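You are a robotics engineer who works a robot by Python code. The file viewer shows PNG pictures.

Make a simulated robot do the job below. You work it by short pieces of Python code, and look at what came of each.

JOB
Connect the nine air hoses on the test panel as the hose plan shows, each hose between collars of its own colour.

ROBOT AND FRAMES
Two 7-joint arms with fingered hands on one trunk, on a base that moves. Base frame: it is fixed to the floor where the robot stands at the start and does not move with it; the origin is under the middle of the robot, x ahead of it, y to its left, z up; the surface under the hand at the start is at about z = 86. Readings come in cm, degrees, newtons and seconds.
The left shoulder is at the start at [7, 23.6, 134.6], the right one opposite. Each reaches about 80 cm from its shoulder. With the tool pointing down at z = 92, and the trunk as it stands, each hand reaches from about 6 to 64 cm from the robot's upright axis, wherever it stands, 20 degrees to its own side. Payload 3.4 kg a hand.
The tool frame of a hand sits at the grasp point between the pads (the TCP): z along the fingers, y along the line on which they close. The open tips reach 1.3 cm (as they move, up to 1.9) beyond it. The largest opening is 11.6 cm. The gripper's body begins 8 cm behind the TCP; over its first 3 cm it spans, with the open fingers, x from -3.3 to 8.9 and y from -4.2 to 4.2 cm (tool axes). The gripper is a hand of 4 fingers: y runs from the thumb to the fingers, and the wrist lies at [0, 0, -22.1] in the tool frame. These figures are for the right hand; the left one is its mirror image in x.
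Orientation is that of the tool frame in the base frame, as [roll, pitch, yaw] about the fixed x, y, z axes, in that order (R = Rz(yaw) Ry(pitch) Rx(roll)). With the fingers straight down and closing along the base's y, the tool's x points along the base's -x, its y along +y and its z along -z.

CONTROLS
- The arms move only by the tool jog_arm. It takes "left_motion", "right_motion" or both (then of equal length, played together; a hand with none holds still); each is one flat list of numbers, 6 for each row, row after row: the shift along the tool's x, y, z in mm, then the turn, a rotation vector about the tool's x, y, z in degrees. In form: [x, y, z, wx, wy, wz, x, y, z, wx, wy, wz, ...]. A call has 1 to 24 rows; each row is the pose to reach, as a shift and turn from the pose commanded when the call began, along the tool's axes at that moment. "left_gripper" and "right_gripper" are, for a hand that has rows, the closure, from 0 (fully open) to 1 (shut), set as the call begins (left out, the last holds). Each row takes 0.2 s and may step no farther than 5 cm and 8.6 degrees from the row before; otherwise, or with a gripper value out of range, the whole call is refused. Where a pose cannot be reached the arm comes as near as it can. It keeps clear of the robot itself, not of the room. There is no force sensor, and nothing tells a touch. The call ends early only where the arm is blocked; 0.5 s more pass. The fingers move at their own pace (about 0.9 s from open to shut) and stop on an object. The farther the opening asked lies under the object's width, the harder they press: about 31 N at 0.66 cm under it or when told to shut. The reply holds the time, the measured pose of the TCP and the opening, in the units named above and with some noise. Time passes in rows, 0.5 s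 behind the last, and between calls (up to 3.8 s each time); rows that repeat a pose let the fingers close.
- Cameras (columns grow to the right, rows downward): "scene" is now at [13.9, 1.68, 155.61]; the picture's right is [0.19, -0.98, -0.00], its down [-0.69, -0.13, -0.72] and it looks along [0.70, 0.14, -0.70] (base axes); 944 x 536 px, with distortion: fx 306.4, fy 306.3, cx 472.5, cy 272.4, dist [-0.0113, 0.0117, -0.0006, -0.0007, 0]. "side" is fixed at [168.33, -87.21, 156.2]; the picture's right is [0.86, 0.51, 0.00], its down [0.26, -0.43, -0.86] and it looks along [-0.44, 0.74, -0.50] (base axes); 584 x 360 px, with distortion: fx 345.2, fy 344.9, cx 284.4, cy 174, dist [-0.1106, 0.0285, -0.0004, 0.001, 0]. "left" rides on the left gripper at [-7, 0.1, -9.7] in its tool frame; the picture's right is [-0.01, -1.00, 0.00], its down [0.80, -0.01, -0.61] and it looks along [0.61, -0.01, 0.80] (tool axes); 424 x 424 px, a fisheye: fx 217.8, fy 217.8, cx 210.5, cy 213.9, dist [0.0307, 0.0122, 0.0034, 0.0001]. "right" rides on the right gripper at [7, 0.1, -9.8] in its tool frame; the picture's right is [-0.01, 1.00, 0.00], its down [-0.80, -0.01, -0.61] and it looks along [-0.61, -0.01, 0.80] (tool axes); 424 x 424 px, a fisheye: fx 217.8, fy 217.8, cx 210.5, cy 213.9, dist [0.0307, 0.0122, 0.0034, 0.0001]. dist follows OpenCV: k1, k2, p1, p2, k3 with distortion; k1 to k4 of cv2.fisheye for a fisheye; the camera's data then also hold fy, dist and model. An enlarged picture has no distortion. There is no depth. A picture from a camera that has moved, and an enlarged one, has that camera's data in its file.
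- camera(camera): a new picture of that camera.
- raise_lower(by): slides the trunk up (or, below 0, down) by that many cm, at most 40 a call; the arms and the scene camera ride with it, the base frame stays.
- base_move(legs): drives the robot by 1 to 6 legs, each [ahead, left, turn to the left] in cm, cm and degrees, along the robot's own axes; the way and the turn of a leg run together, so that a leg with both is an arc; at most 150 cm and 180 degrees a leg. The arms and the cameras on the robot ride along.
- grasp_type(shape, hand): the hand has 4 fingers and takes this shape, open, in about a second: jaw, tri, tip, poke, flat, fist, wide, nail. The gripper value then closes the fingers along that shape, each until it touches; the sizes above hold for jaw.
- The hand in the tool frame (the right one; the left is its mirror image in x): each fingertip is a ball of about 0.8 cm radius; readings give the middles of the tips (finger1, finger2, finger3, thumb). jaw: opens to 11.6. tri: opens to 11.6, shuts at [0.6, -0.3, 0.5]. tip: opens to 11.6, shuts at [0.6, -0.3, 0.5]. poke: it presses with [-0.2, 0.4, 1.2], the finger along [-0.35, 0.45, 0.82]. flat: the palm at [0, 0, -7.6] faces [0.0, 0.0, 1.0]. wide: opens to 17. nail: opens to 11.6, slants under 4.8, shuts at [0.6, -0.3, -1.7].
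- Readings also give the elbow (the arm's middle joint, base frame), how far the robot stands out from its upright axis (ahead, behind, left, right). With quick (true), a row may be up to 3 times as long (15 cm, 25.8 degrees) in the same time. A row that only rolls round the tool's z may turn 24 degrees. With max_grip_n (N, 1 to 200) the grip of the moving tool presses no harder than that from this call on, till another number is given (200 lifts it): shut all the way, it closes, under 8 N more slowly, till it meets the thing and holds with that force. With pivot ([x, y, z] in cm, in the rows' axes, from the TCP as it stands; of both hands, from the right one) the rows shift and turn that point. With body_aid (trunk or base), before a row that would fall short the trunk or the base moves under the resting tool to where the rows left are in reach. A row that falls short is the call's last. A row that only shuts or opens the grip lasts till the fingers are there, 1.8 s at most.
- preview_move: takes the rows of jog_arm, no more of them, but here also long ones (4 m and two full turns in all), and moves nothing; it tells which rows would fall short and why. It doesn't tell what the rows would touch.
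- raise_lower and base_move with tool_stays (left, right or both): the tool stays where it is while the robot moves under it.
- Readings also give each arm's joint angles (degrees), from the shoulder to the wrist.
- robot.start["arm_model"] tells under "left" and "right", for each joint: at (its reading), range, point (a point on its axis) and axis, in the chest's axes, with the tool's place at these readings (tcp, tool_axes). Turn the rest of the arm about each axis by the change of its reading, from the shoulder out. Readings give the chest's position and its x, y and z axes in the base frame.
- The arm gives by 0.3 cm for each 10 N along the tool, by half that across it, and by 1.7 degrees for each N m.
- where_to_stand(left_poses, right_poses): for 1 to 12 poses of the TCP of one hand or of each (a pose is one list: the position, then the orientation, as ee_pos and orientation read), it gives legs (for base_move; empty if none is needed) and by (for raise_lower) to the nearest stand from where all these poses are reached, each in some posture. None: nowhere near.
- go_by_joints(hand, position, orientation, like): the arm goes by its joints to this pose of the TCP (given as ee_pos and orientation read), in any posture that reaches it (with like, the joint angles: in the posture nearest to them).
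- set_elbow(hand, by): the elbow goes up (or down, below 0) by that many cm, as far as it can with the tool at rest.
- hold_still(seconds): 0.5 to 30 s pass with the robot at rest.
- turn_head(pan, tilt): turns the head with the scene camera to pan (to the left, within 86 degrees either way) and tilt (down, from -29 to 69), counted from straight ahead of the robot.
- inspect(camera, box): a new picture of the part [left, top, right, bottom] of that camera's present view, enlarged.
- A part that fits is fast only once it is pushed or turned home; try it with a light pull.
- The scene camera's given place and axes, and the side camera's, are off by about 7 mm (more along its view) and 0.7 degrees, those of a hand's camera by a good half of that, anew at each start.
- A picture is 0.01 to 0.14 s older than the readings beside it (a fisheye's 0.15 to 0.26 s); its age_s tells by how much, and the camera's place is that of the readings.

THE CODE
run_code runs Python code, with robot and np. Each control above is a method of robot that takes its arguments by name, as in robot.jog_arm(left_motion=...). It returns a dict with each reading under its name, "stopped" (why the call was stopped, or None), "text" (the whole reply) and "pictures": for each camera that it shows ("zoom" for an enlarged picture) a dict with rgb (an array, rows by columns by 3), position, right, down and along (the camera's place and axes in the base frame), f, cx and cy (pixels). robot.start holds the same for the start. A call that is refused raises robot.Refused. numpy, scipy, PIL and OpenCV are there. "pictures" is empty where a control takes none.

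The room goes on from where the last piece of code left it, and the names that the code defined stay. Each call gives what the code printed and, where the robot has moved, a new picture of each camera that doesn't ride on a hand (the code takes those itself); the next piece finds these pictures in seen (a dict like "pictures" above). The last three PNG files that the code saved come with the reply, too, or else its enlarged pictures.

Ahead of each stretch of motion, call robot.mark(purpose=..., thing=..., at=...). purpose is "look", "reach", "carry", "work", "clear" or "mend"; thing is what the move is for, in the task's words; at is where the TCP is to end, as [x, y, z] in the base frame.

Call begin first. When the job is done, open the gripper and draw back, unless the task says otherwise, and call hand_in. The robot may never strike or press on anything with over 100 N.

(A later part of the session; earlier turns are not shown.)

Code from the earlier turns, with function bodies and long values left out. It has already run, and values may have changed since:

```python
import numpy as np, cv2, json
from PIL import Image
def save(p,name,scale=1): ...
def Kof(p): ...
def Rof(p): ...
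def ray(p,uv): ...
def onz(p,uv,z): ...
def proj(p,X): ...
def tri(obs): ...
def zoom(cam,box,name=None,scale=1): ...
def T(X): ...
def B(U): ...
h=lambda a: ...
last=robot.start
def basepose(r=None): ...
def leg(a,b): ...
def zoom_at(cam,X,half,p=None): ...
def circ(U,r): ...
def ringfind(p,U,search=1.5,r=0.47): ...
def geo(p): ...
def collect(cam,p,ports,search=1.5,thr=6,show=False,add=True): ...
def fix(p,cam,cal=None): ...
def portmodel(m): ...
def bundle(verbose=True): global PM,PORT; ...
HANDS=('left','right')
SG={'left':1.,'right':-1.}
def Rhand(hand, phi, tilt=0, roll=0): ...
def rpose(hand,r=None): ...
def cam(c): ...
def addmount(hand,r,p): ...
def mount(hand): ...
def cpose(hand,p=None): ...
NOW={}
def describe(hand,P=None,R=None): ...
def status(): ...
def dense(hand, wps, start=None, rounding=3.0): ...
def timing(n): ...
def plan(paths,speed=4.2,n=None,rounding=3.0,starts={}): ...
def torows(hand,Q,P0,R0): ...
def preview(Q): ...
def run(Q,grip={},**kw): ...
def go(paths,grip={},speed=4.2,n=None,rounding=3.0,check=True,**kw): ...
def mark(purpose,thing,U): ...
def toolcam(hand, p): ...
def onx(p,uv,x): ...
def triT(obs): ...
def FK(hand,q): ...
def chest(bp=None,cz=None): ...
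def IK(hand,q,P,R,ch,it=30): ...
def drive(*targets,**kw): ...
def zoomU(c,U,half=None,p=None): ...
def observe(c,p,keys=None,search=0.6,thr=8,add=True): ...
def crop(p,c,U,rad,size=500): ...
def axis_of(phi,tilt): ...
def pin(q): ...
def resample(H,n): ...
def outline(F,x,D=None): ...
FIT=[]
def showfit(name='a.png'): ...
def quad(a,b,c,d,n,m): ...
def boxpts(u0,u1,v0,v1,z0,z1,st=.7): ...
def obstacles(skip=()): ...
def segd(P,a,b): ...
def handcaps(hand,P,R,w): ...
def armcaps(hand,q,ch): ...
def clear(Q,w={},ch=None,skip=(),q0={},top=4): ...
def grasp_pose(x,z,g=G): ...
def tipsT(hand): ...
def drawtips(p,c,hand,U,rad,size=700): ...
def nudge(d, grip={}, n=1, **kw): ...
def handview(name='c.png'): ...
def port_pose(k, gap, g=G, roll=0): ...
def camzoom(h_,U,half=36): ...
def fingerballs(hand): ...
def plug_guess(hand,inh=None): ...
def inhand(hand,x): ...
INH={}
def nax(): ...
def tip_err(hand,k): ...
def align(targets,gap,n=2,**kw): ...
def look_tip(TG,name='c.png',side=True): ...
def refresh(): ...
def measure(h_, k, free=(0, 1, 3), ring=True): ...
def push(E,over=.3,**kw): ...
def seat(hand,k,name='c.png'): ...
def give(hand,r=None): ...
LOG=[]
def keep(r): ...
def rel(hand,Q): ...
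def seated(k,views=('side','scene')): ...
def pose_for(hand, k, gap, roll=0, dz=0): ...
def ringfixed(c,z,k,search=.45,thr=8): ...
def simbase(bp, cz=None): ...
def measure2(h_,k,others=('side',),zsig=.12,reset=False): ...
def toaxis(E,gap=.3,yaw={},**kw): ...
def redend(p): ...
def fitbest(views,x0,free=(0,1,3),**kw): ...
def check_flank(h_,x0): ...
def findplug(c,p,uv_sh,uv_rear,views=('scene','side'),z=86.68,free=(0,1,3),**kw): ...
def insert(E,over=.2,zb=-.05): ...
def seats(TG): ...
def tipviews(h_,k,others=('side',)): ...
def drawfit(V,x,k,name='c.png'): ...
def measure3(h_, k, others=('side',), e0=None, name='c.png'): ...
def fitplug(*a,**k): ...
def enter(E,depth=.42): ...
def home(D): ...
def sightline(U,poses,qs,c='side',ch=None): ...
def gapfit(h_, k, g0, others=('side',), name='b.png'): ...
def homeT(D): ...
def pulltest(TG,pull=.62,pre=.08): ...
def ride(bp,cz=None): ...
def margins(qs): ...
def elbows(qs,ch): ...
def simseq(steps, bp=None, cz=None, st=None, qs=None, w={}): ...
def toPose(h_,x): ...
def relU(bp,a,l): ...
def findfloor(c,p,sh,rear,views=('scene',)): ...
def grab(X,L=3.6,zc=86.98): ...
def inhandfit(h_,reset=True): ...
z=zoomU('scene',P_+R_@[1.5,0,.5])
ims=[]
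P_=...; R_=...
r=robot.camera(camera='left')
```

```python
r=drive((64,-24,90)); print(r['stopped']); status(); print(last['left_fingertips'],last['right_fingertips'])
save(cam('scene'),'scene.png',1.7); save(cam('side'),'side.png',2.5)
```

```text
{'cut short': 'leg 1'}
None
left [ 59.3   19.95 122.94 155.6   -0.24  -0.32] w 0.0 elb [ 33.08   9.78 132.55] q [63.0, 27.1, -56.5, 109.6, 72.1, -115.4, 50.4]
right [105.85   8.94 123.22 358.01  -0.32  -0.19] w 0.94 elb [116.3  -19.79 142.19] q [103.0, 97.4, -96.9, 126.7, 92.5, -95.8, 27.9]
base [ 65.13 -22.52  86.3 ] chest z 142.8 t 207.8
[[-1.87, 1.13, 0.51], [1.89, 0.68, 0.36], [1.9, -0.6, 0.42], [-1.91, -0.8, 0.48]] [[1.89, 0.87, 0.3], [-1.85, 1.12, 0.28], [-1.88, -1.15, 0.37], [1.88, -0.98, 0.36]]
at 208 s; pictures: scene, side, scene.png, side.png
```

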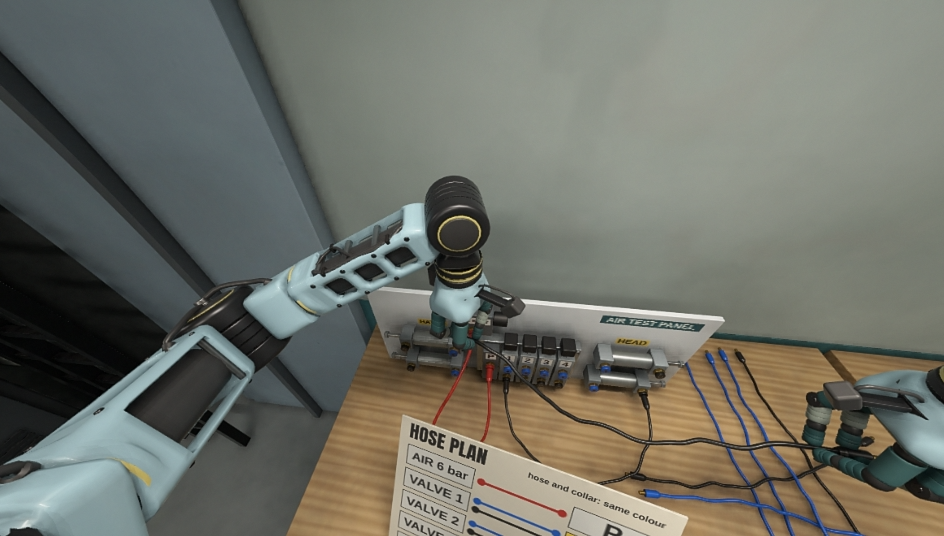

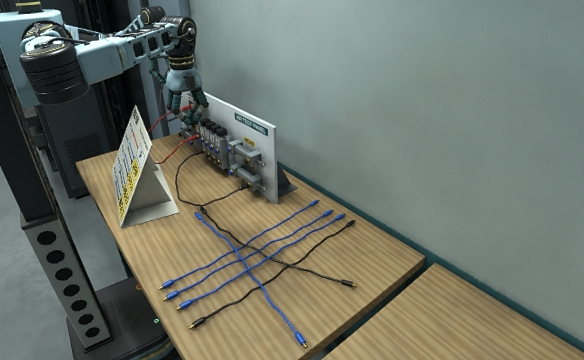

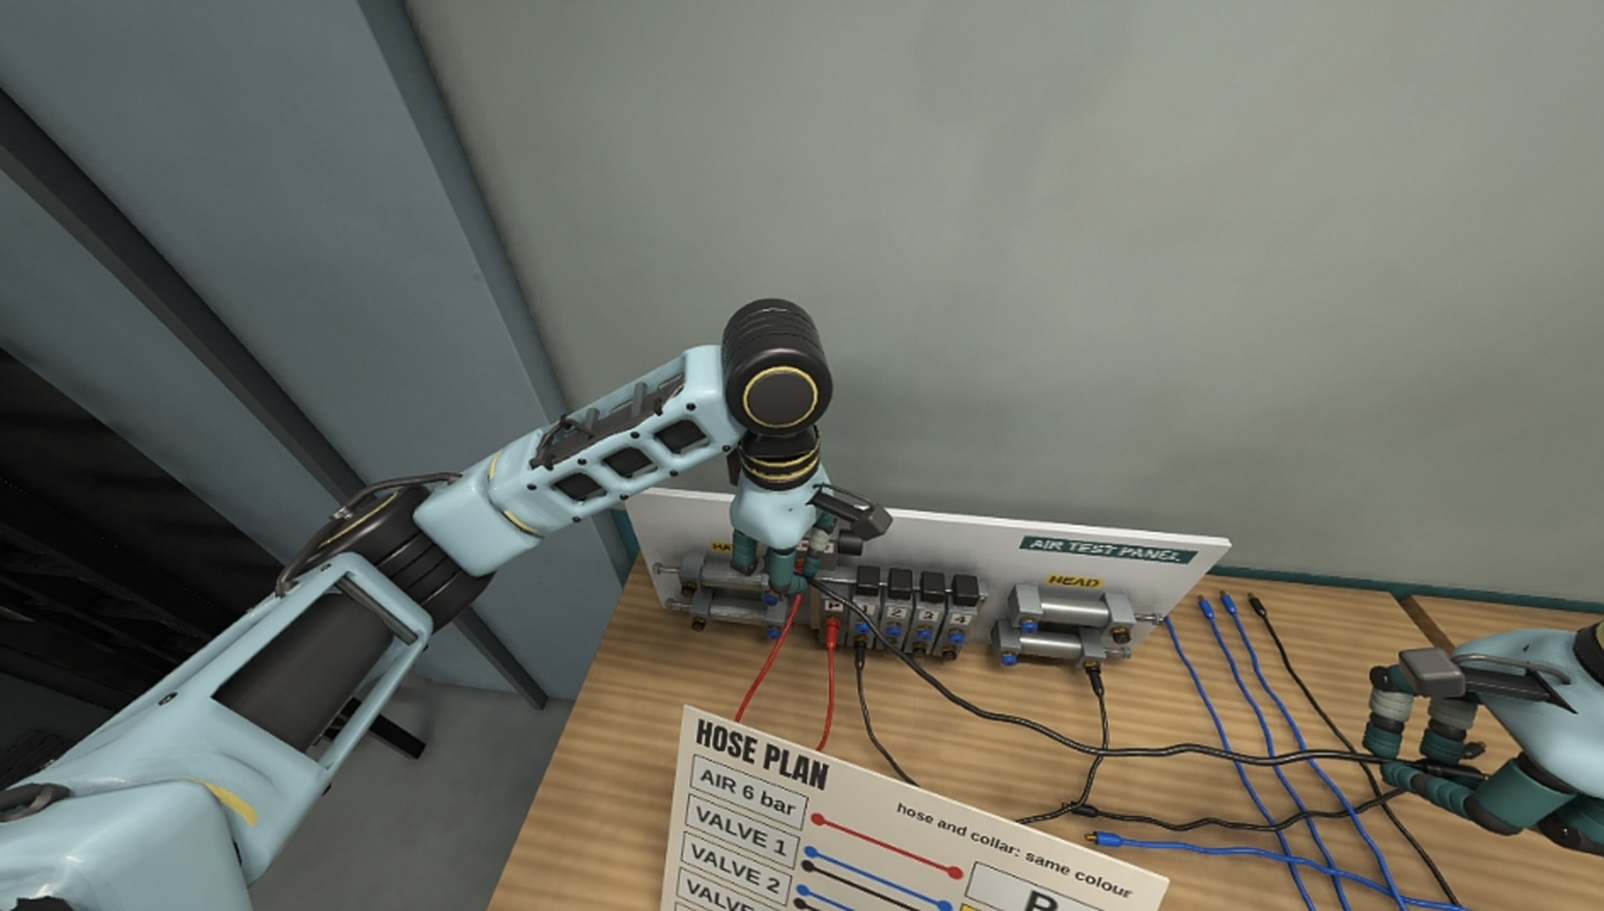

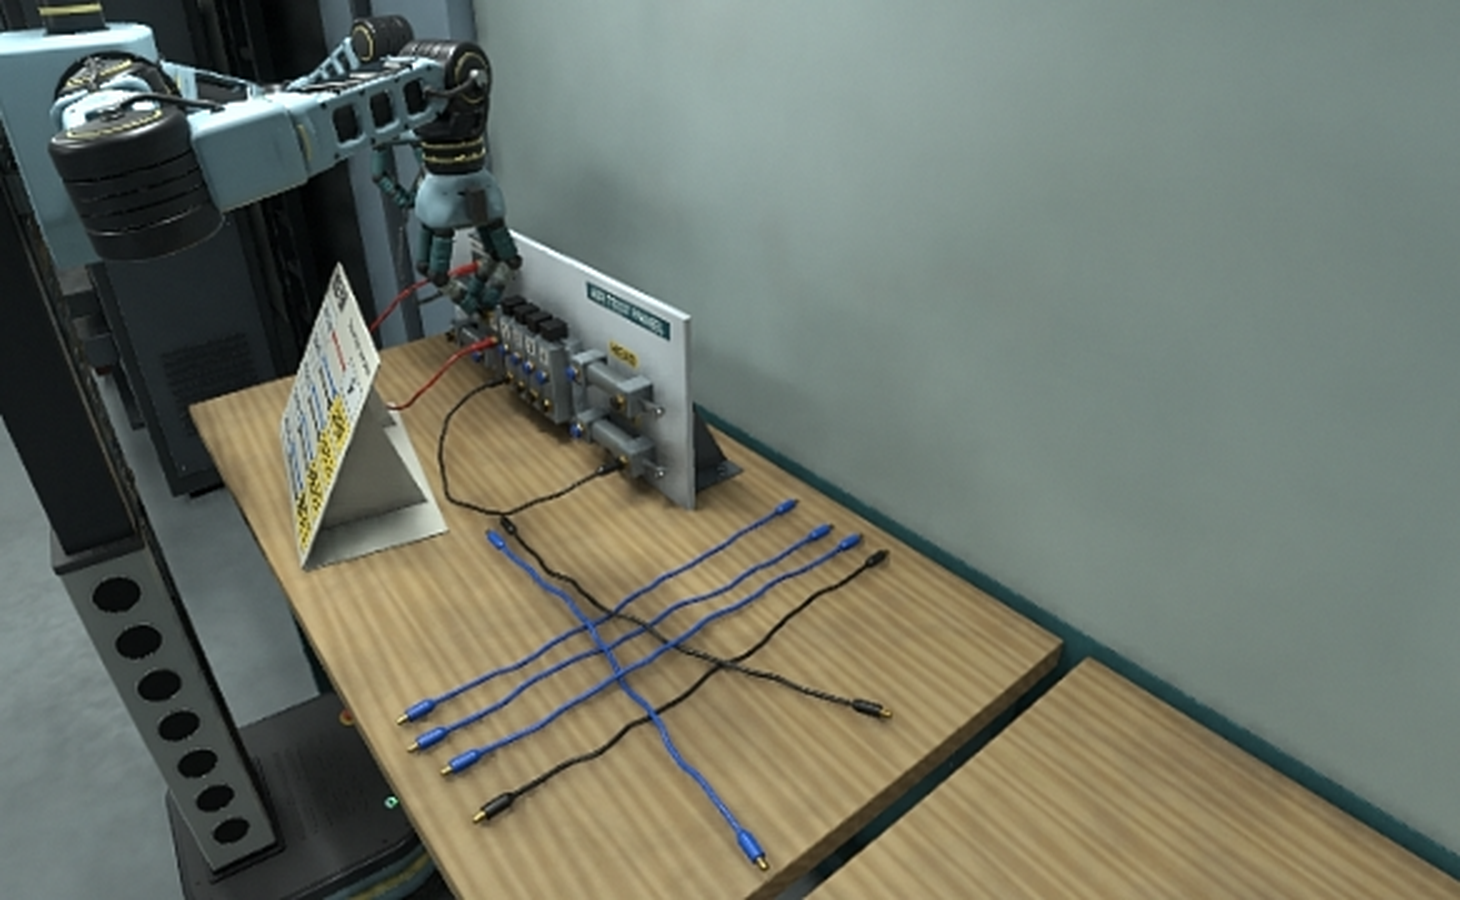

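```python
print(r['text'][:400])
refresh(); ims=[]
for h_ in HANDS:
    P_,R_=NOW[h_+'c']; U=P_+R_@[SG[h_]*1.5,0,.75]
    v=crop(zoomU(h_,U,90),h_,U,5.5,600); ims.append(np.clip((v['rgb']/255.)**.6*255,0,255).astype(np.uint8))
Image.fromarray(np.hstack(ims)).save('a.png')
P_,R_=NOW['left']
z=zoomU('scene',P_+R_@[1.5,0,.5]); save(z,'b.png',1)
```

```text
time_s: 207.8
left_ee_pos: [62.58, -1.58, 122.94]
left_orientation: [179.7, 0.2, 135.6]
left_width: 0.0
left_shape: jaw
left_fingertips: [[-1.87, 1.13, 0.51], [1.89, 0.68, 0.36], [1.9, -0.6, 0.42], [-1.91, -0.8, 0.48]]
left_joint angles: [63.0, 27.1, -56.5, 109.6, 72.1, -115.4, 50.4]
left_elbow: [34.43, -2.12, 132.55]
right_ee_pos: [102.54, -27.82, 123.21]
right_orientation: [-179.8, -0.3, 158.0]
at 208 s; pictures: a.png, b.png
```

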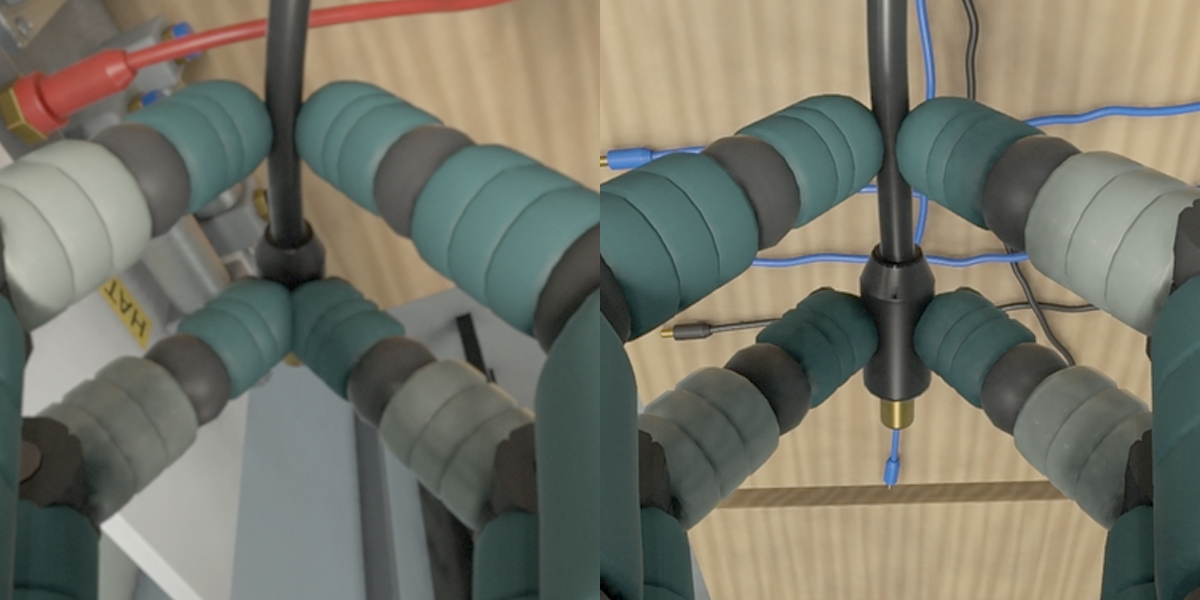

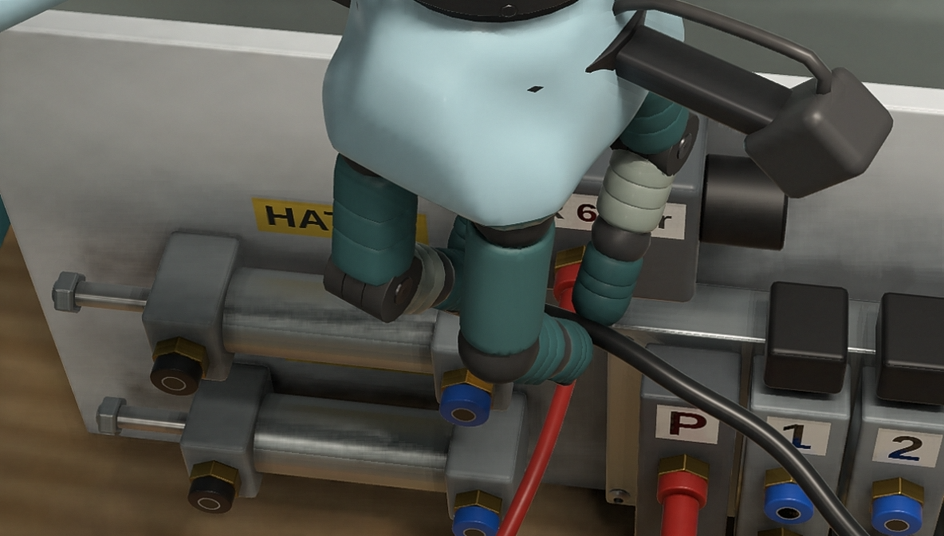

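```python
print(r['text'][400:])
sc=cam('scene'); sd=cam('side')
def trace(pA,cA,ptsA,pB,cB,ptsB):
    # 3D points of a curve seen in two pictures: for each point of A the nearest ray of polyline B
    A=fix(pA,cA); Bq=fix(pB,cB); ptsB=np.array(ptsB,float)
    t=np.linspace(0,len(ptsB)-1,200); Bd=np.c_[np.interp(t,range(len(ptsB)),ptsB[:,0]),np.interp(t,range(len(ptsB)),ptsB[:,1])]
    out=[]
    for uv in ptsA:
        oa=np.array(A['position']); da=np.array(onz(A,[uv],0)).ravel()-oa; da/=np.linalg.norm(da)
        ob=np.array(Bq['position']); db=np.array(onz(Bq,Bd,0))-ob; db/=np.linalg.norm(db,axis=1)[:,None]
        n=np.cross(da,db); d=np.abs((ob-oa)@n.T)/np.linalg.norm(n,axis=1); j=d.argmin()
        M=np.c_[da,-db[j]]; ab=np.linalg.lstsq(M,ob-oa,rcond=None)[0]; out.append(np.r_[T(oa+da*ab[0]),d[j]])
    return np.array(out)
print(trace(sd,'side',np.array([(448,274),(420,284),(400,296),(385,312),(372,329)])/2.5,sc,'scene',np.array([(800,596),(790,625),(770,662),(750,698),(737,720),(725,745)])/1.7))
print(trace(sd,'side',np.array([(465,354),(445,368),(425,388),(405,405)])/2.5,sc,'scene',np.array([(831,640),(831,680),(830,720),(824,745),(815,765)])/1.7))
print(trace(sd,'side',np.array([(478,389),(455,405),(442,430),(441,470),(450,502),(500,514)])/2.5,sc,'scene',np.array([(860,665),(862,700),(872,735),(895,765),(915,785),(960,810),(1020,822),(1075,805)])/1.7))
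st,qs,ch=simseq([{'left':[(44,19,116,172),(39,18,100,180),(39,18,88.7,180)],'right':[(88,15,122,0),(72,18,118,0),(66,18,116,0)]}])
```

```text
right_width: 0.94
right_shape: jaw
right_fingertips: [[1.89, 0.87, 0.3], [-1.85, 1.12, 0.28], [-1.88, -1.15, 0.37], [1.88, -0.98, 0.36]]
right_joint angles: [103.0, 97.4, -96.9, 126.7, 92.5, -95.8, 27.9]
right_elbow: [102.52, -58.37, 142.19]
trunk travel left (down, up): [-93.5, 0.5]
robot x, y, heading: [53.5, -43.44, 66.3]
stands out: [47.8, 26.3, 40.8, 57.6]
chest position: [53.55, -43.48, 142.8]
chest axes: [[0.4005, 0.9163, -0.0021], [-0.9163, 0.4005, 0.0013], [0.0021, 0.0013, 1.0]]
head pan, tilt: [11.1, 44.2]
cut short: leg 1
[[ 59.82  24.21 109.59   0.04]
 [ 58.62  19.77 108.65   0.01]
 [ 57.11  16.7  106.95   0.01]
 [ 55.54  14.29 104.35   0.02]
 [ 53.96  12.11 101.47   0.02]]
[[64.17 23.34 97.25  0.  ]
 [64.51 19.48 96.04  0.02]
 [64.53 15.62 93.68  0.01]
 [63.38 12.23 91.26  0.02]]
[[68.5  22.93 92.68  0.02]
 [69.64 18.24 91.82  0.05]
 [72.93 14.31 90.13  0.01]
 [81.79 10.06 88.9   0.01]
 [82.52 10.24 83.54  1.11]
 [73.81 21.25 71.59  0.04]]
left/link/HATCHk 5.1@8; left/link/BOLTk 5.2@11; left/link/sign 6.8@5; left/tip/sign 7.0@5; both// 18.6@12 | n 13
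    {'left': ([24, 50, -61, 88, 50, -65, 40], 'min 50@j6'), 'right': ([92, 14, -100, 97, 90, -80, 79], 'min 34@j6')} {'left': array([ 23.,  -4., 126.]), 'right': array([ 95.,  10., 143.])}
at 208 s; pictures: none, as the robot has not moved
```

```python
def sync(paths,speed=4.2,rounding=3.0,starts={}):
    H=list(paths); Ws=[]
    for h_ in H:
        W=[np.array(starts.get(h_,describe(h_)),float)]
        for w in paths[h_]:
            w=np.r_[w,np.zeros(6-len(w))].astype(float); w[3]=W[-1][3]+((w[3]-W[-1][3]+180)%360-180); W.append(w)
        Ws.append(np.array(W))
    W=np.hstack(Ws)
    cost=lambda d:max(max(np.linalg.norm(d[6*i:6*i+3]),np.linalg.norm(d[6*i+3:6*i+6])*4.5/8) for i in range(len(H)))
    pts=[W[0]]
    for i in range(1,len(W)-1):
        a,b=W[i-1]-W[i],W[i+1]-W[i]; ka=min(.45,rounding/max(cost(a),1e-6)); kb=min(.45,rounding/max(cost(b),1e-6))
        for t in np.linspace(0,1,9): pts.append(W[i]+(1-t)**2*ka*a+t**2*kb*b)
    pts.append(W[-1]); pts=np.array(pts); L=np.r_[0,np.cumsum([cost(d)+1e-9 for d in np.diff(pts,axis=0)])]
    n=1
    while np.diff(np.r_[0,timing(n)]).max()*L[-1]>speed: n+=1
    s=timing(n); X=np.array([np.interp(s*L[-1],L,pts[:,j]) for j in range(pts.shape[1])]).T
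    return {h_:X[:,6*i:6*i+6] for i,h_ in enumerate(H)}
def span(Q): print('span',np.round(np.linalg.norm(Q['left'][:,:3]-Q['right'][:,:3],axis=1),1))
def runok(Q,grip={},**kw):
    t=preview(Q)
    if not t.startswith('every row is in reach'): raise RuntimeError(t)
    r=run(Q,grip,**kw); print(r['stopped']); status(); print(last['left_fingertips'],last['right_fingertips']); return r
Q=sync({'left':[(40,19,119,175),(39,18,102,180),(39,18,88.9,180)],'right':[(87.5,18,123,0),(79,18,119,0),(66,18,116,0)]},3.6,5)
clear(Q); span(Q)
mark('mend','black hose: lay its left end down to grip the plug anew',(39,18,88.9))
r=runok(Q)
```

```text
left/link/HATCHk 5.1@11; left/link/BOLTk 5.2@14; left/tip/HATCHk 5.4@11; left/tip/BOLTk 5.4@14; right/link/sign 7.2@15; left/cam/sign 7.4@10; both// 18.4@15 | n 16
span [47.7 47.6 47.5 47.5 47.5 47.4 46.7 45.7 44.8 44.  43.1 41.7 40.2 39.  38.5 38.3]
{"left joints allow a turn about the tool's z of": [230.0, -180.0], "right joints allow a turn about the tool's z of": [90.0, -250.0]}
None
left [ 39.16  18.18  88.91 179.59  -0.02  -0.07] w 0.0 elb [ 22.41  -1.7  128.15] q [37.1, 53.3, -78.7, 90.1, 56.1, -59.3, 46.4]
right [ 65.88  17.99 116.   359.98   0.19   0.03] w 0.68 elb [ 95.09   9.54 142.75] q [91.8, 14.6, -99.1, 98.2, 90.3, -81.3, 79.9]
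base [ 65.13 -22.52  86.3 ] chest z 142.45 t 211.7
[[-1.87, 1.13, 0.51], [1.9, 0.51, 0.32], [1.9, -0.6, 0.42], [-1.84, -0.76, 0.54]] [[1.95, 0.88, 0.4], [-1.93, 1.21, 0.43], [-1.88, -1.15, 0.37], [1.92, -0.94, 0.42]]
at 212 s; pictures: scene, side
```

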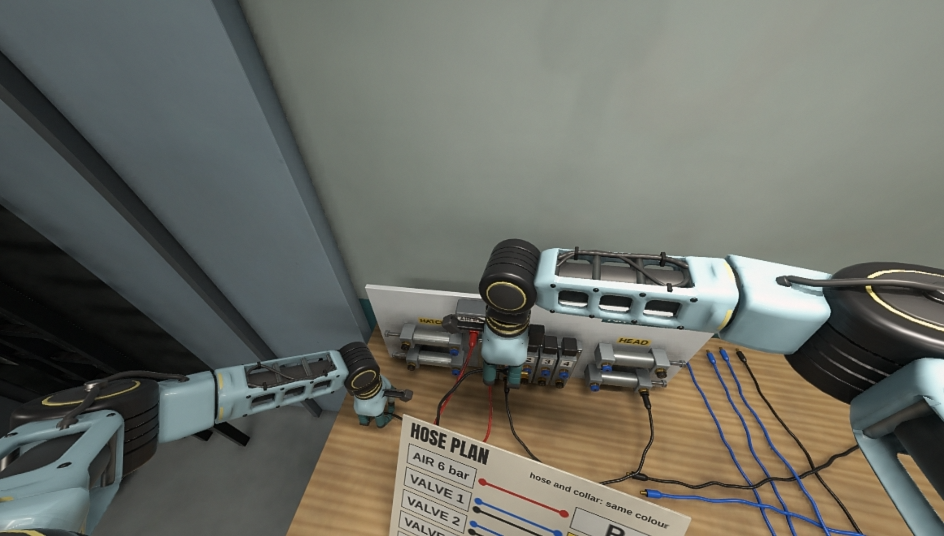

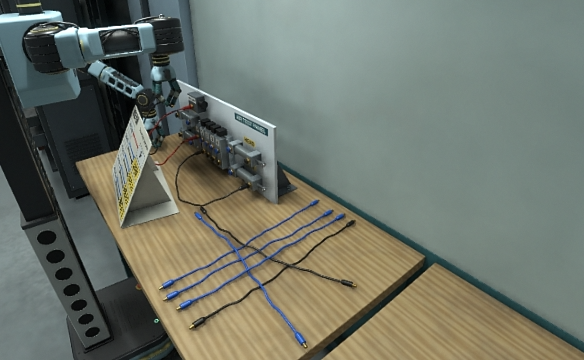

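```python
def grips(rad=5.5,name='a.png',H=HANDS):
    ims=[]
    for h_ in H:
        P_,R_=NOW[h_+'c']; U=P_+R_@[SG[h_]*1.2,0,.75]
        v=crop(zoomU(h_,U,rad*17),h_,U,rad,600); ims.append(np.clip((v['rgb']/255.)**.7*255,0,255).astype(np.uint8))
    Image.fromarray(np.hstack(ims)).save(name)
refresh(); grips()
zoom('scene',[340,320,560,445],'b.png',1.3)
Image.fromarray(np.hstack([cv2.resize(NOW[h_+'pic']['rgb'],None,fx=1.8,fy=1.8) for h_ in HANDS])).save('c.png')
```

```text
at 212 s; pictures: a.png, b.png, c.png
```

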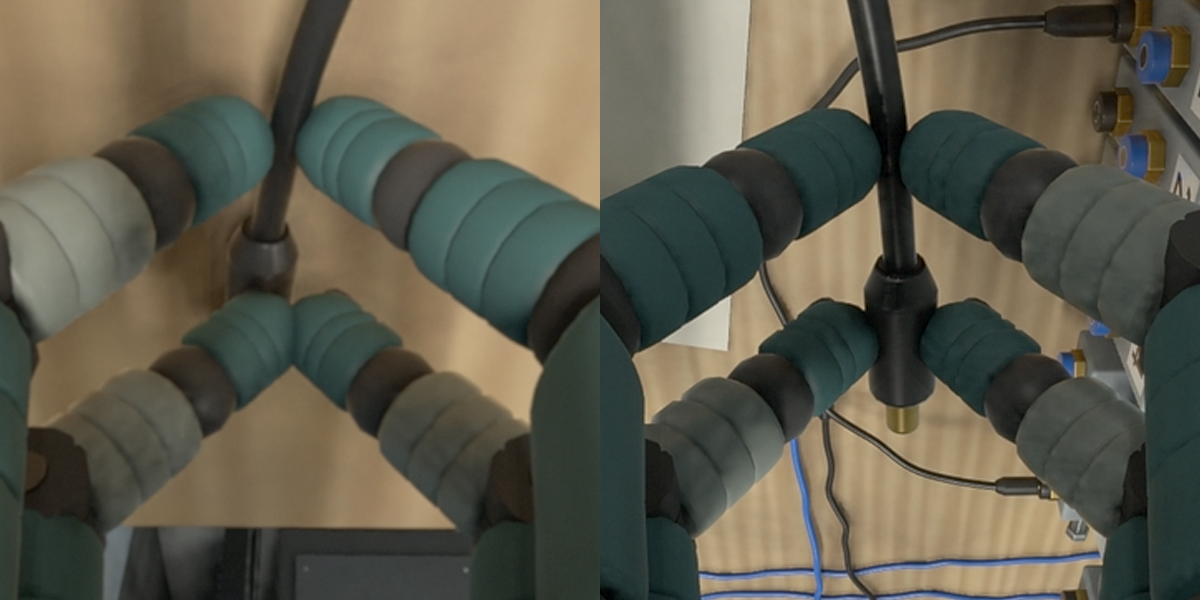

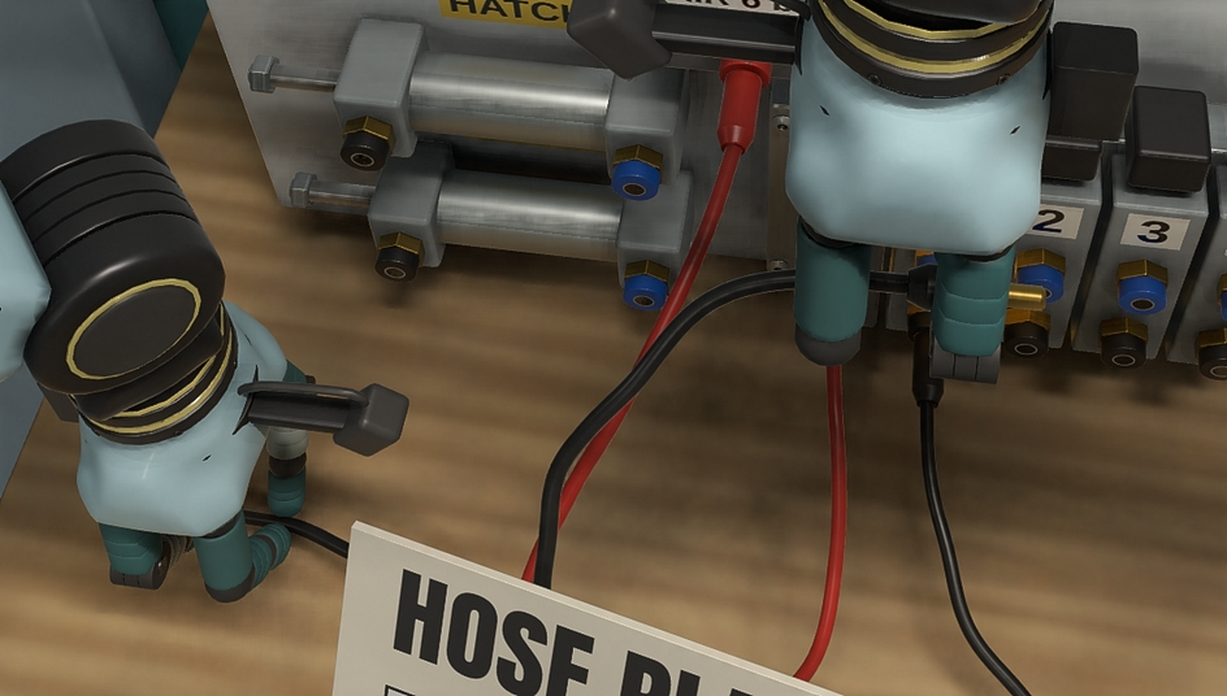

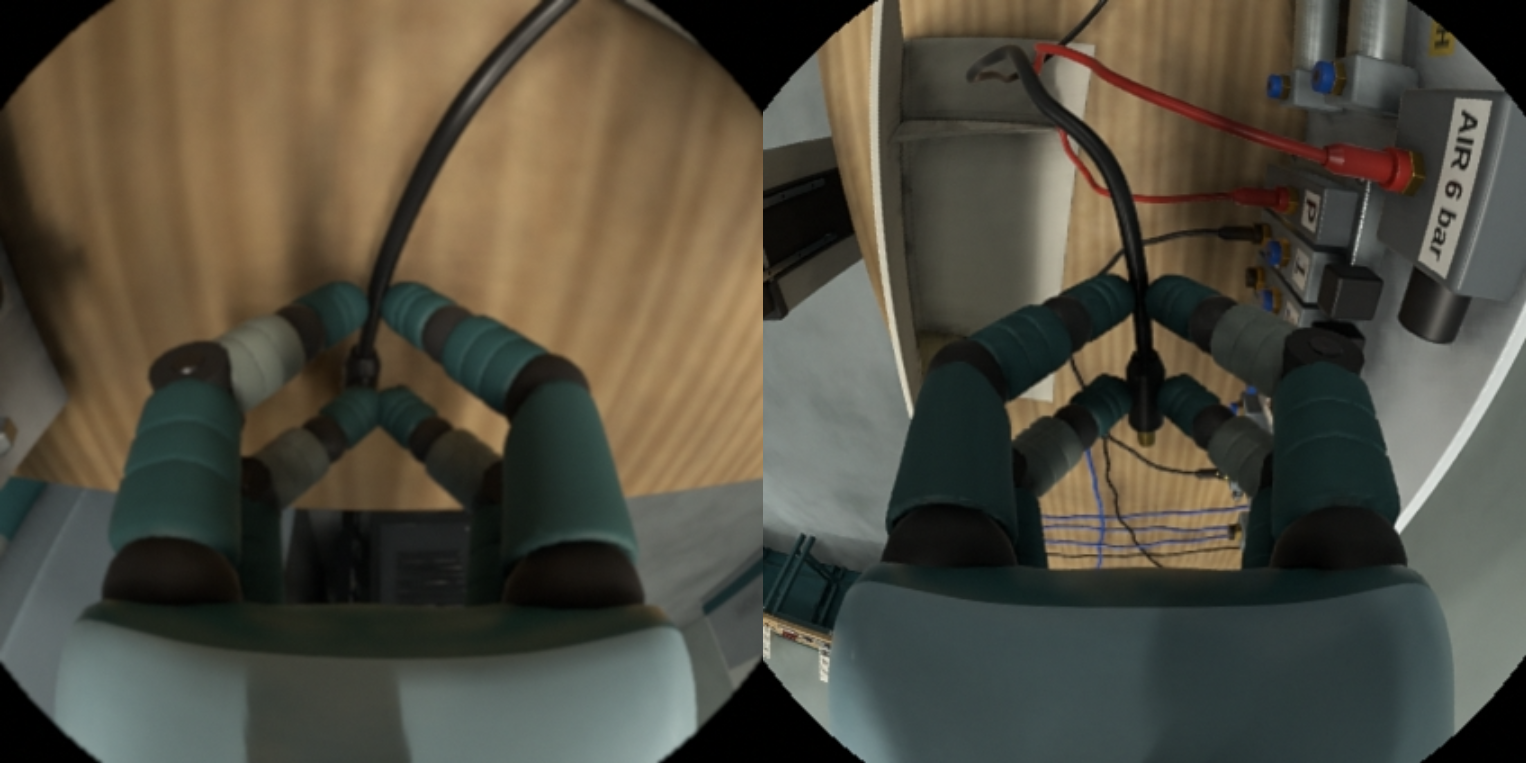

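```python
FIT.clear(); inhandfit('right'); INH['right']=(np.array([-3.6,-.05,.8]),np.array([-1.,0,0]))
g=pose_for('right','4k',1.0); print(g)
Q=sync({'left':[(39.5,17.5,89.5,175),(41,16.3,90,162),(42,15.5,89.5,155)],'right':[(75,18.5,113,25),(80.5,20,101,75),g]},4.0,4)
qs=clear(Q,skip=()); span(Q); print(sightline(PORT['4k'],{h_:Q[h_][-1] for h_ in Q},qs))
mark('carry','black hose to valve 4, black collar',g)
r=runok(Q)
```

```text
right in hand [-3.33  0.04  0.75] yaw 0.7 0.37
[80.79 21.91 93.59 90.2  -0.    0.  ]
right/link/3b 2.8@14; right/tip/4k 3.0@14; right/tip/3b 3.1@14; right/tip/3k 3.2@14; left/wrist/sign 5.3@14; left/fore/sign 6.0@14; both// 18.7@0 | n 15
span [38.5 39.3 40.6 41.8 42.2 41.9 41.6 41.4 41.2 41.1 41.1 40.8 40.1 39.7 39.5]
{'left': (39.8, 'cam'), 'right': (1.7, 'link')}
{"left joints allow a turn about the tool's z of": [220.0, -200.0], "right joints allow a turn about the tool's z of": [210.0, -140.0]}
None
left [ 41.78  15.23  89.36 155.37   0.02  -0.  ] w 0.0 elb [ 22.25  -1.63 128.52] q [37.6, 53.6, -82.8, 96.7, 52.0, -60.0, 30.6]
right [80.78 21.92 93.5  90.18 -0.02  0.19] w 0.39 elb [ 99.96   6.02 133.63] q [71.8, 26.0, -115.3, 79.7, 77.2, -54.9, -32.3]
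base [ 65.13 -22.52  86.3 ] chest z 142.78 t 216.2
[[-1.86, 0.99, 0.47], [1.96, 0.51, 0.4], [1.92, -0.56, 0.39], [-1.96, -0.83, 0.53]] [[1.96, 0.85, 0.34], [-1.94, 0.62, 0.24], [-1.89, -0.55, 0.19], [1.99, -0.93, 0.6]]
at 216 s; pictures: scene, side, 878_zoom.png
```

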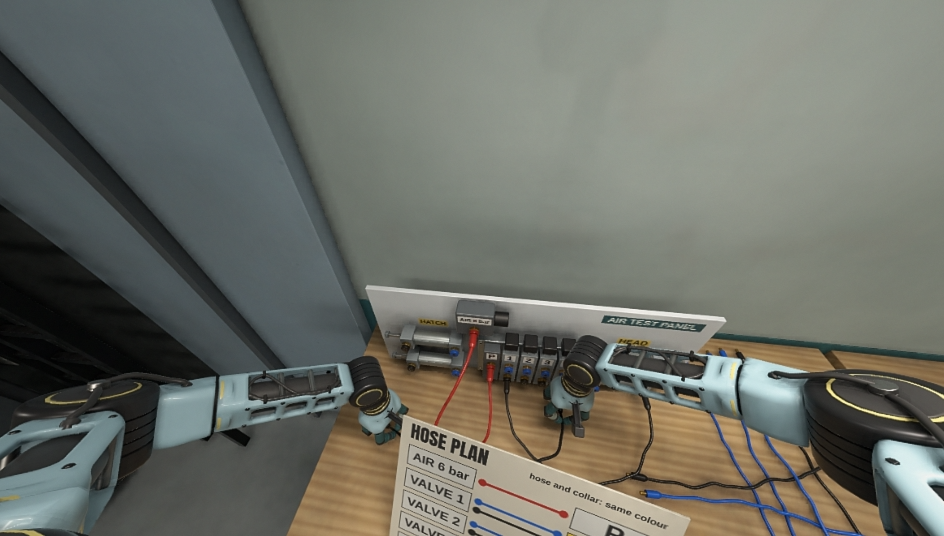

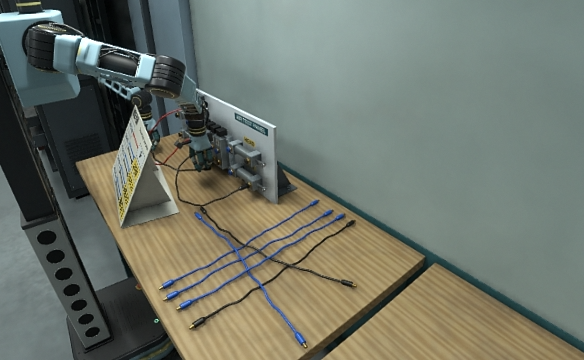

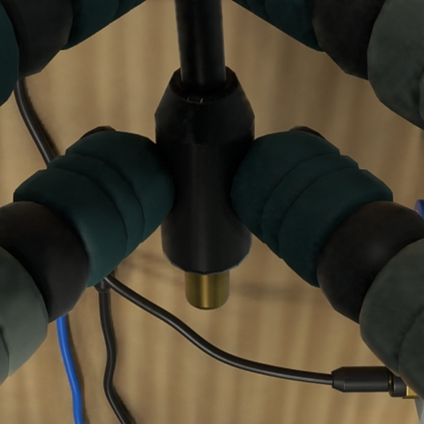

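```python
refresh(); grips()
zoom('side',[130,110,250,220],'b.png',2.2)
Image.fromarray(np.hstack([cv2.resize(NOW[h_+'pic']['rgb'],None,fx=1.8,fy=1.8) for h_ in HANDS])).save('c.png')
for r in LOG[-3:]: print(r['time_s'],r['right_width'],r['right_fingertips'])
```

```text
207.8 0.94 [[1.89, 0.87, 0.3], [-1.85, 1.12, 0.28], [-1.88, -1.15, 0.37], [1.88, -0.98, 0.36]]
211.7 0.68 [[1.95, 0.88, 0.4], [-1.93, 1.21, 0.43], [-1.88, -1.15, 0.37], [1.92, -0.94, 0.42]]
216.2 0.39 [[1.96, 0.85, 0.34], [-1.94, 0.62, 0.24], [-1.89, -0.55, 0.19], [1.99, -0.93, 0.6]]
at 217 s; pictures: a.png, b.png, c.png
```

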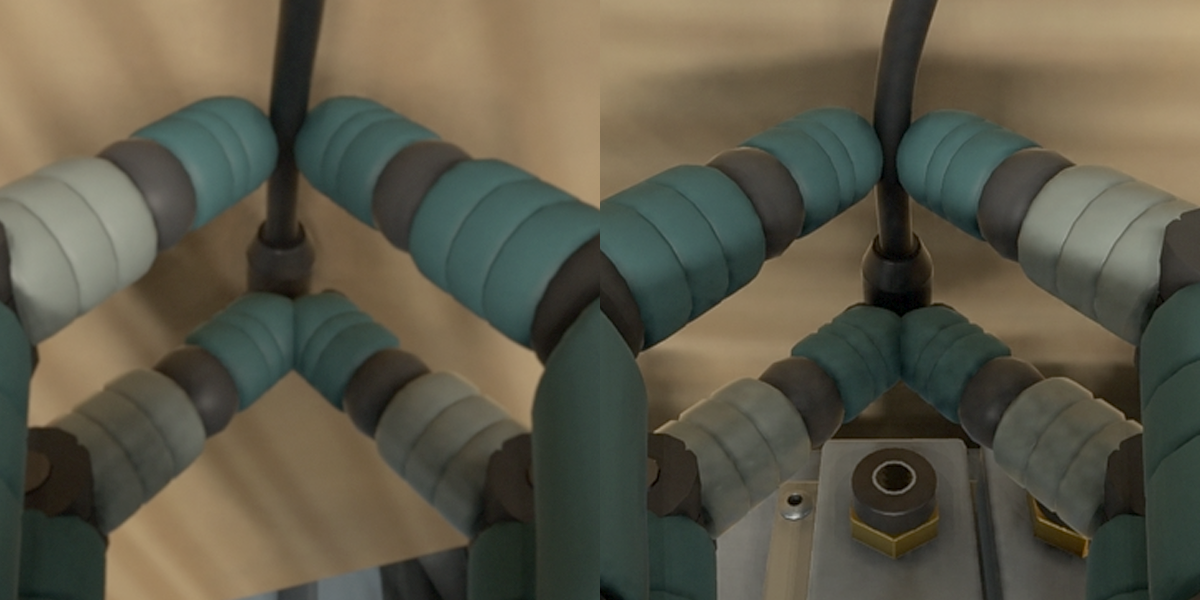

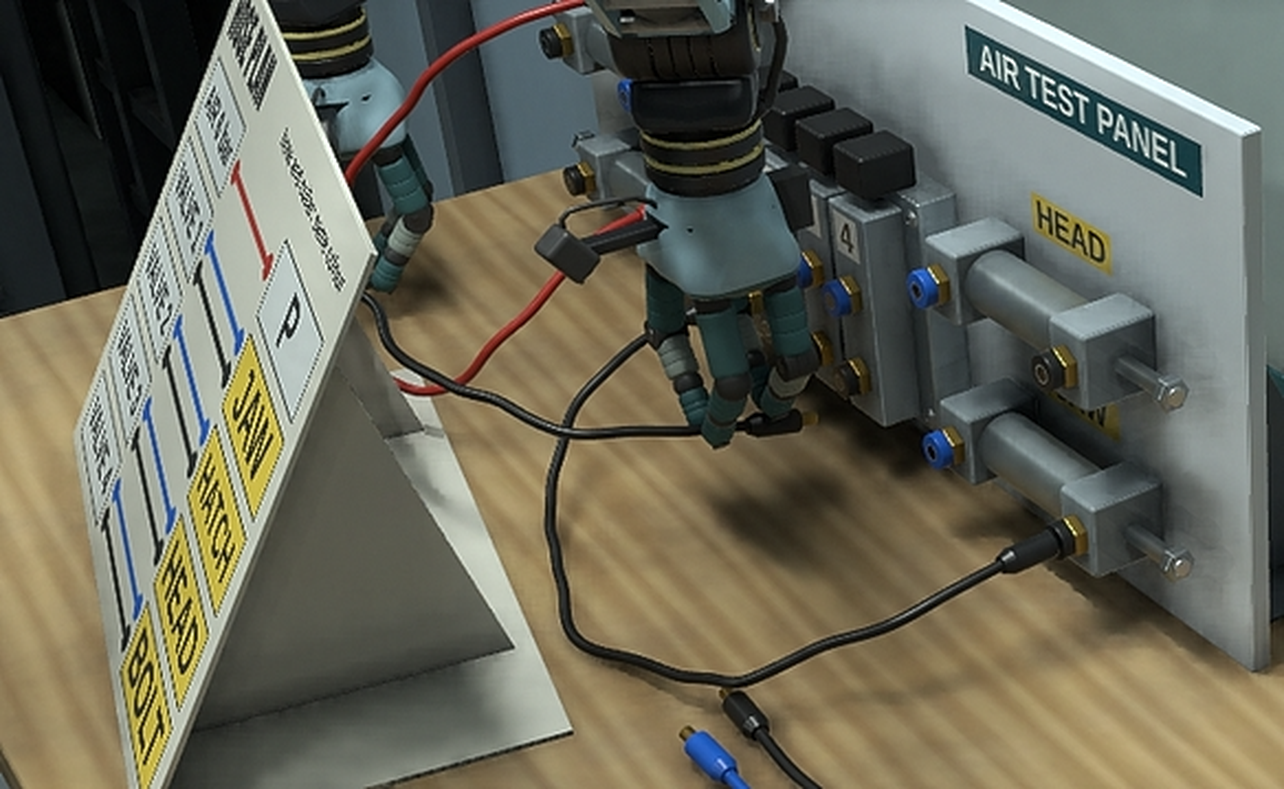

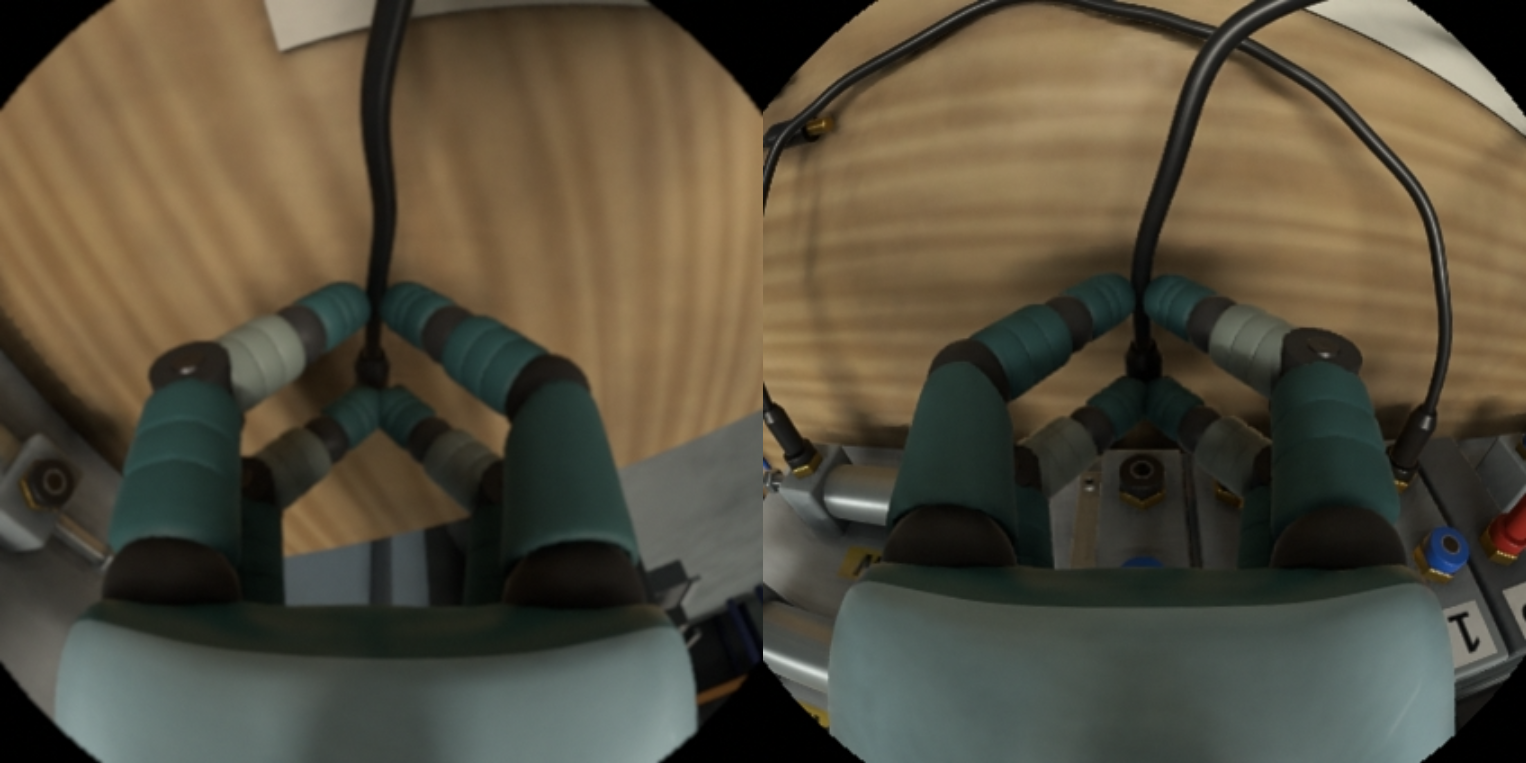

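```python
FIT.clear()
P_,R_=NOW['rightc']; x0=np.r_[P_+R_@[-3.1,0,2.4],90,-20]
V=[('right',zoomU('right',x0[:3]-[0,1.5,-.5],52)),('side',zoomU('side',x0[:3]))]
x,s=fitbest(V,x0,free=(0,1,2,3,4),occl=fingerballs('right')); print(x,s,R_.T@(x[:3]-P_)); showfit('a.png')
P_,R_=NOW['left']
z=zoomU('scene',P_+R_@[1.5,0,1.5]); save(z,'b.png',1)
```

```text
[ 80.88  24.95  91.45  90.77 -12.29] 0.22 [-2.97 -0.04  2.08]
at 217 s; pictures: a.png, b.png
```

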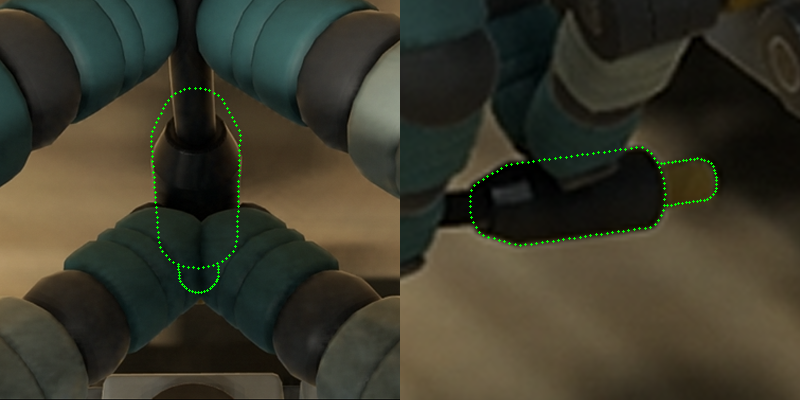

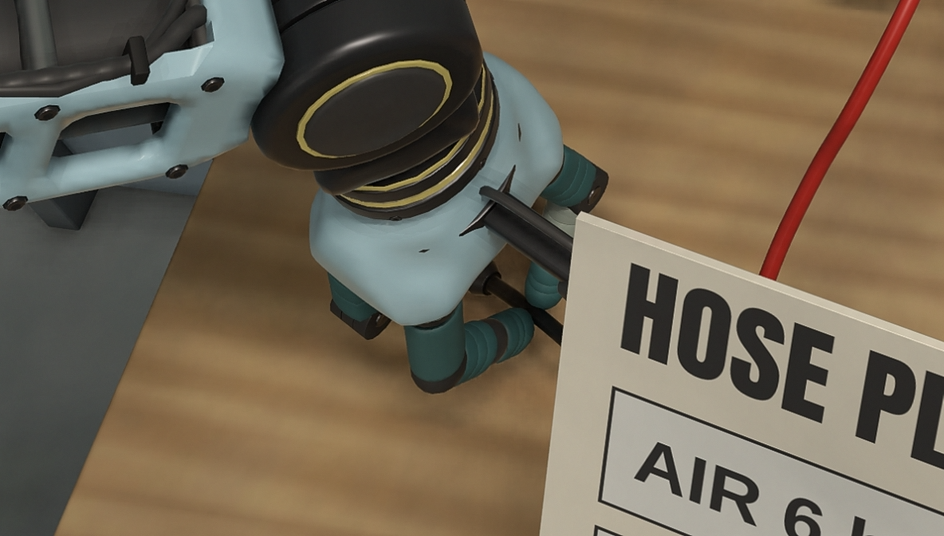

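```python
mark('mend','black hose: grip both plugs anew on the bench',(83,18,87.7))
Q=sync({'left':[(42,15.4,89.2,155),(42,15.4,88.55,155)],'right':[(82,19,91.5,45),(83,18,88.55,22)]},3.6,3)
clear(Q)
r=runok(Q)
r=nudge({h_:[[0,0,0],[0,0,-.4],[0,0,-.85]] for h_ in HANDS},grip={h_:.79 for h_ in HANDS}); status()
```

```text
right/link/3b 2.8@1; right/link/3k 3.0@3; right/link/4k 3.0@6; right/tip/4k 3.1@0; left/wrist/sign 5.3@7; left/fore/sign 6.0@7; both// 24.4@11 | n 13
{"left joints allow a turn about the tool's z of": [220.0, -200.0], "right joints allow a turn about the tool's z of": [140.0, -210.0]}
None
left [ 42.04  15.38  88.6  154.87   0.05  -0.  ] w 0.0 elb [ 22.61  -1.3  127.9 ] q [37.3, 51.9, -83.0, 94.3, 51.8, -59.3, 29.6]
right [83.09 17.93 88.64 22.04  0.08  0.24] w 0.29 elb [101.89   3.44 130.34] q [62.7, 30.3, -112.8, 80.8, 67.1, -51.9, 37.9]
base [ 65.13 -22.52  86.3 ] chest z 142.77 t 220.4
[[-1.93, 1.12, 0.53], [1.85, 0.64, 0.36], [1.87, -0.62, 0.44], [-1.88, -0.82, 0.61]] [[1.96, 0.85, 0.34], [-1.93, 0.6, 0.25], [-1.91, -0.56, 0.33], [1.99, -0.93, 0.6]]
left [ 42.03  15.26  87.8  154.9   -0.03  -0.  ] w 2.36 elb [ 23.27  -1.32 127.6 ] q [36.7, 51.1, -83.1, 92.6, 51.5, -58.3, 29.2]
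right [83.   18.01 87.8  22.04  0.14  0.16] w 2.57 elb [101.22   3.5  129.95] q [61.6, 29.2, -112.7, 78.7, 67.2, -51.2, 37.2]
base [ 65.13 -22.52  86.3 ] chest z 142.78 t 222.3
at 222 s; pictures: scene, side
```

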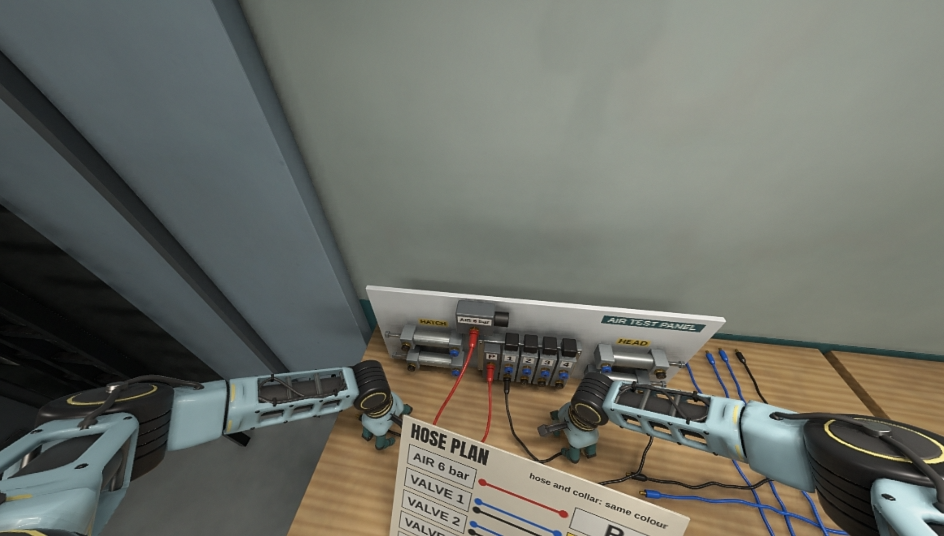

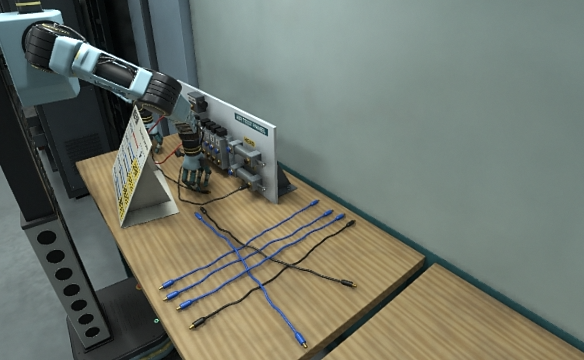

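```python
refresh(); grips()
z1=zoomU('side',np.array([84,18.5,87.])); z2=zoomU('scene',np.array([82,18,87.]))
Image.fromarray(np.hstack([cv2.resize(z1['rgb'],(870,536)),z2['rgb'][:,100:850]])).save('b.png')
save(zoomU('scene',np.array([42,15.,87.])),'c.png')
```

```text
at 223 s; pictures: a.png, b.png, c.png
```

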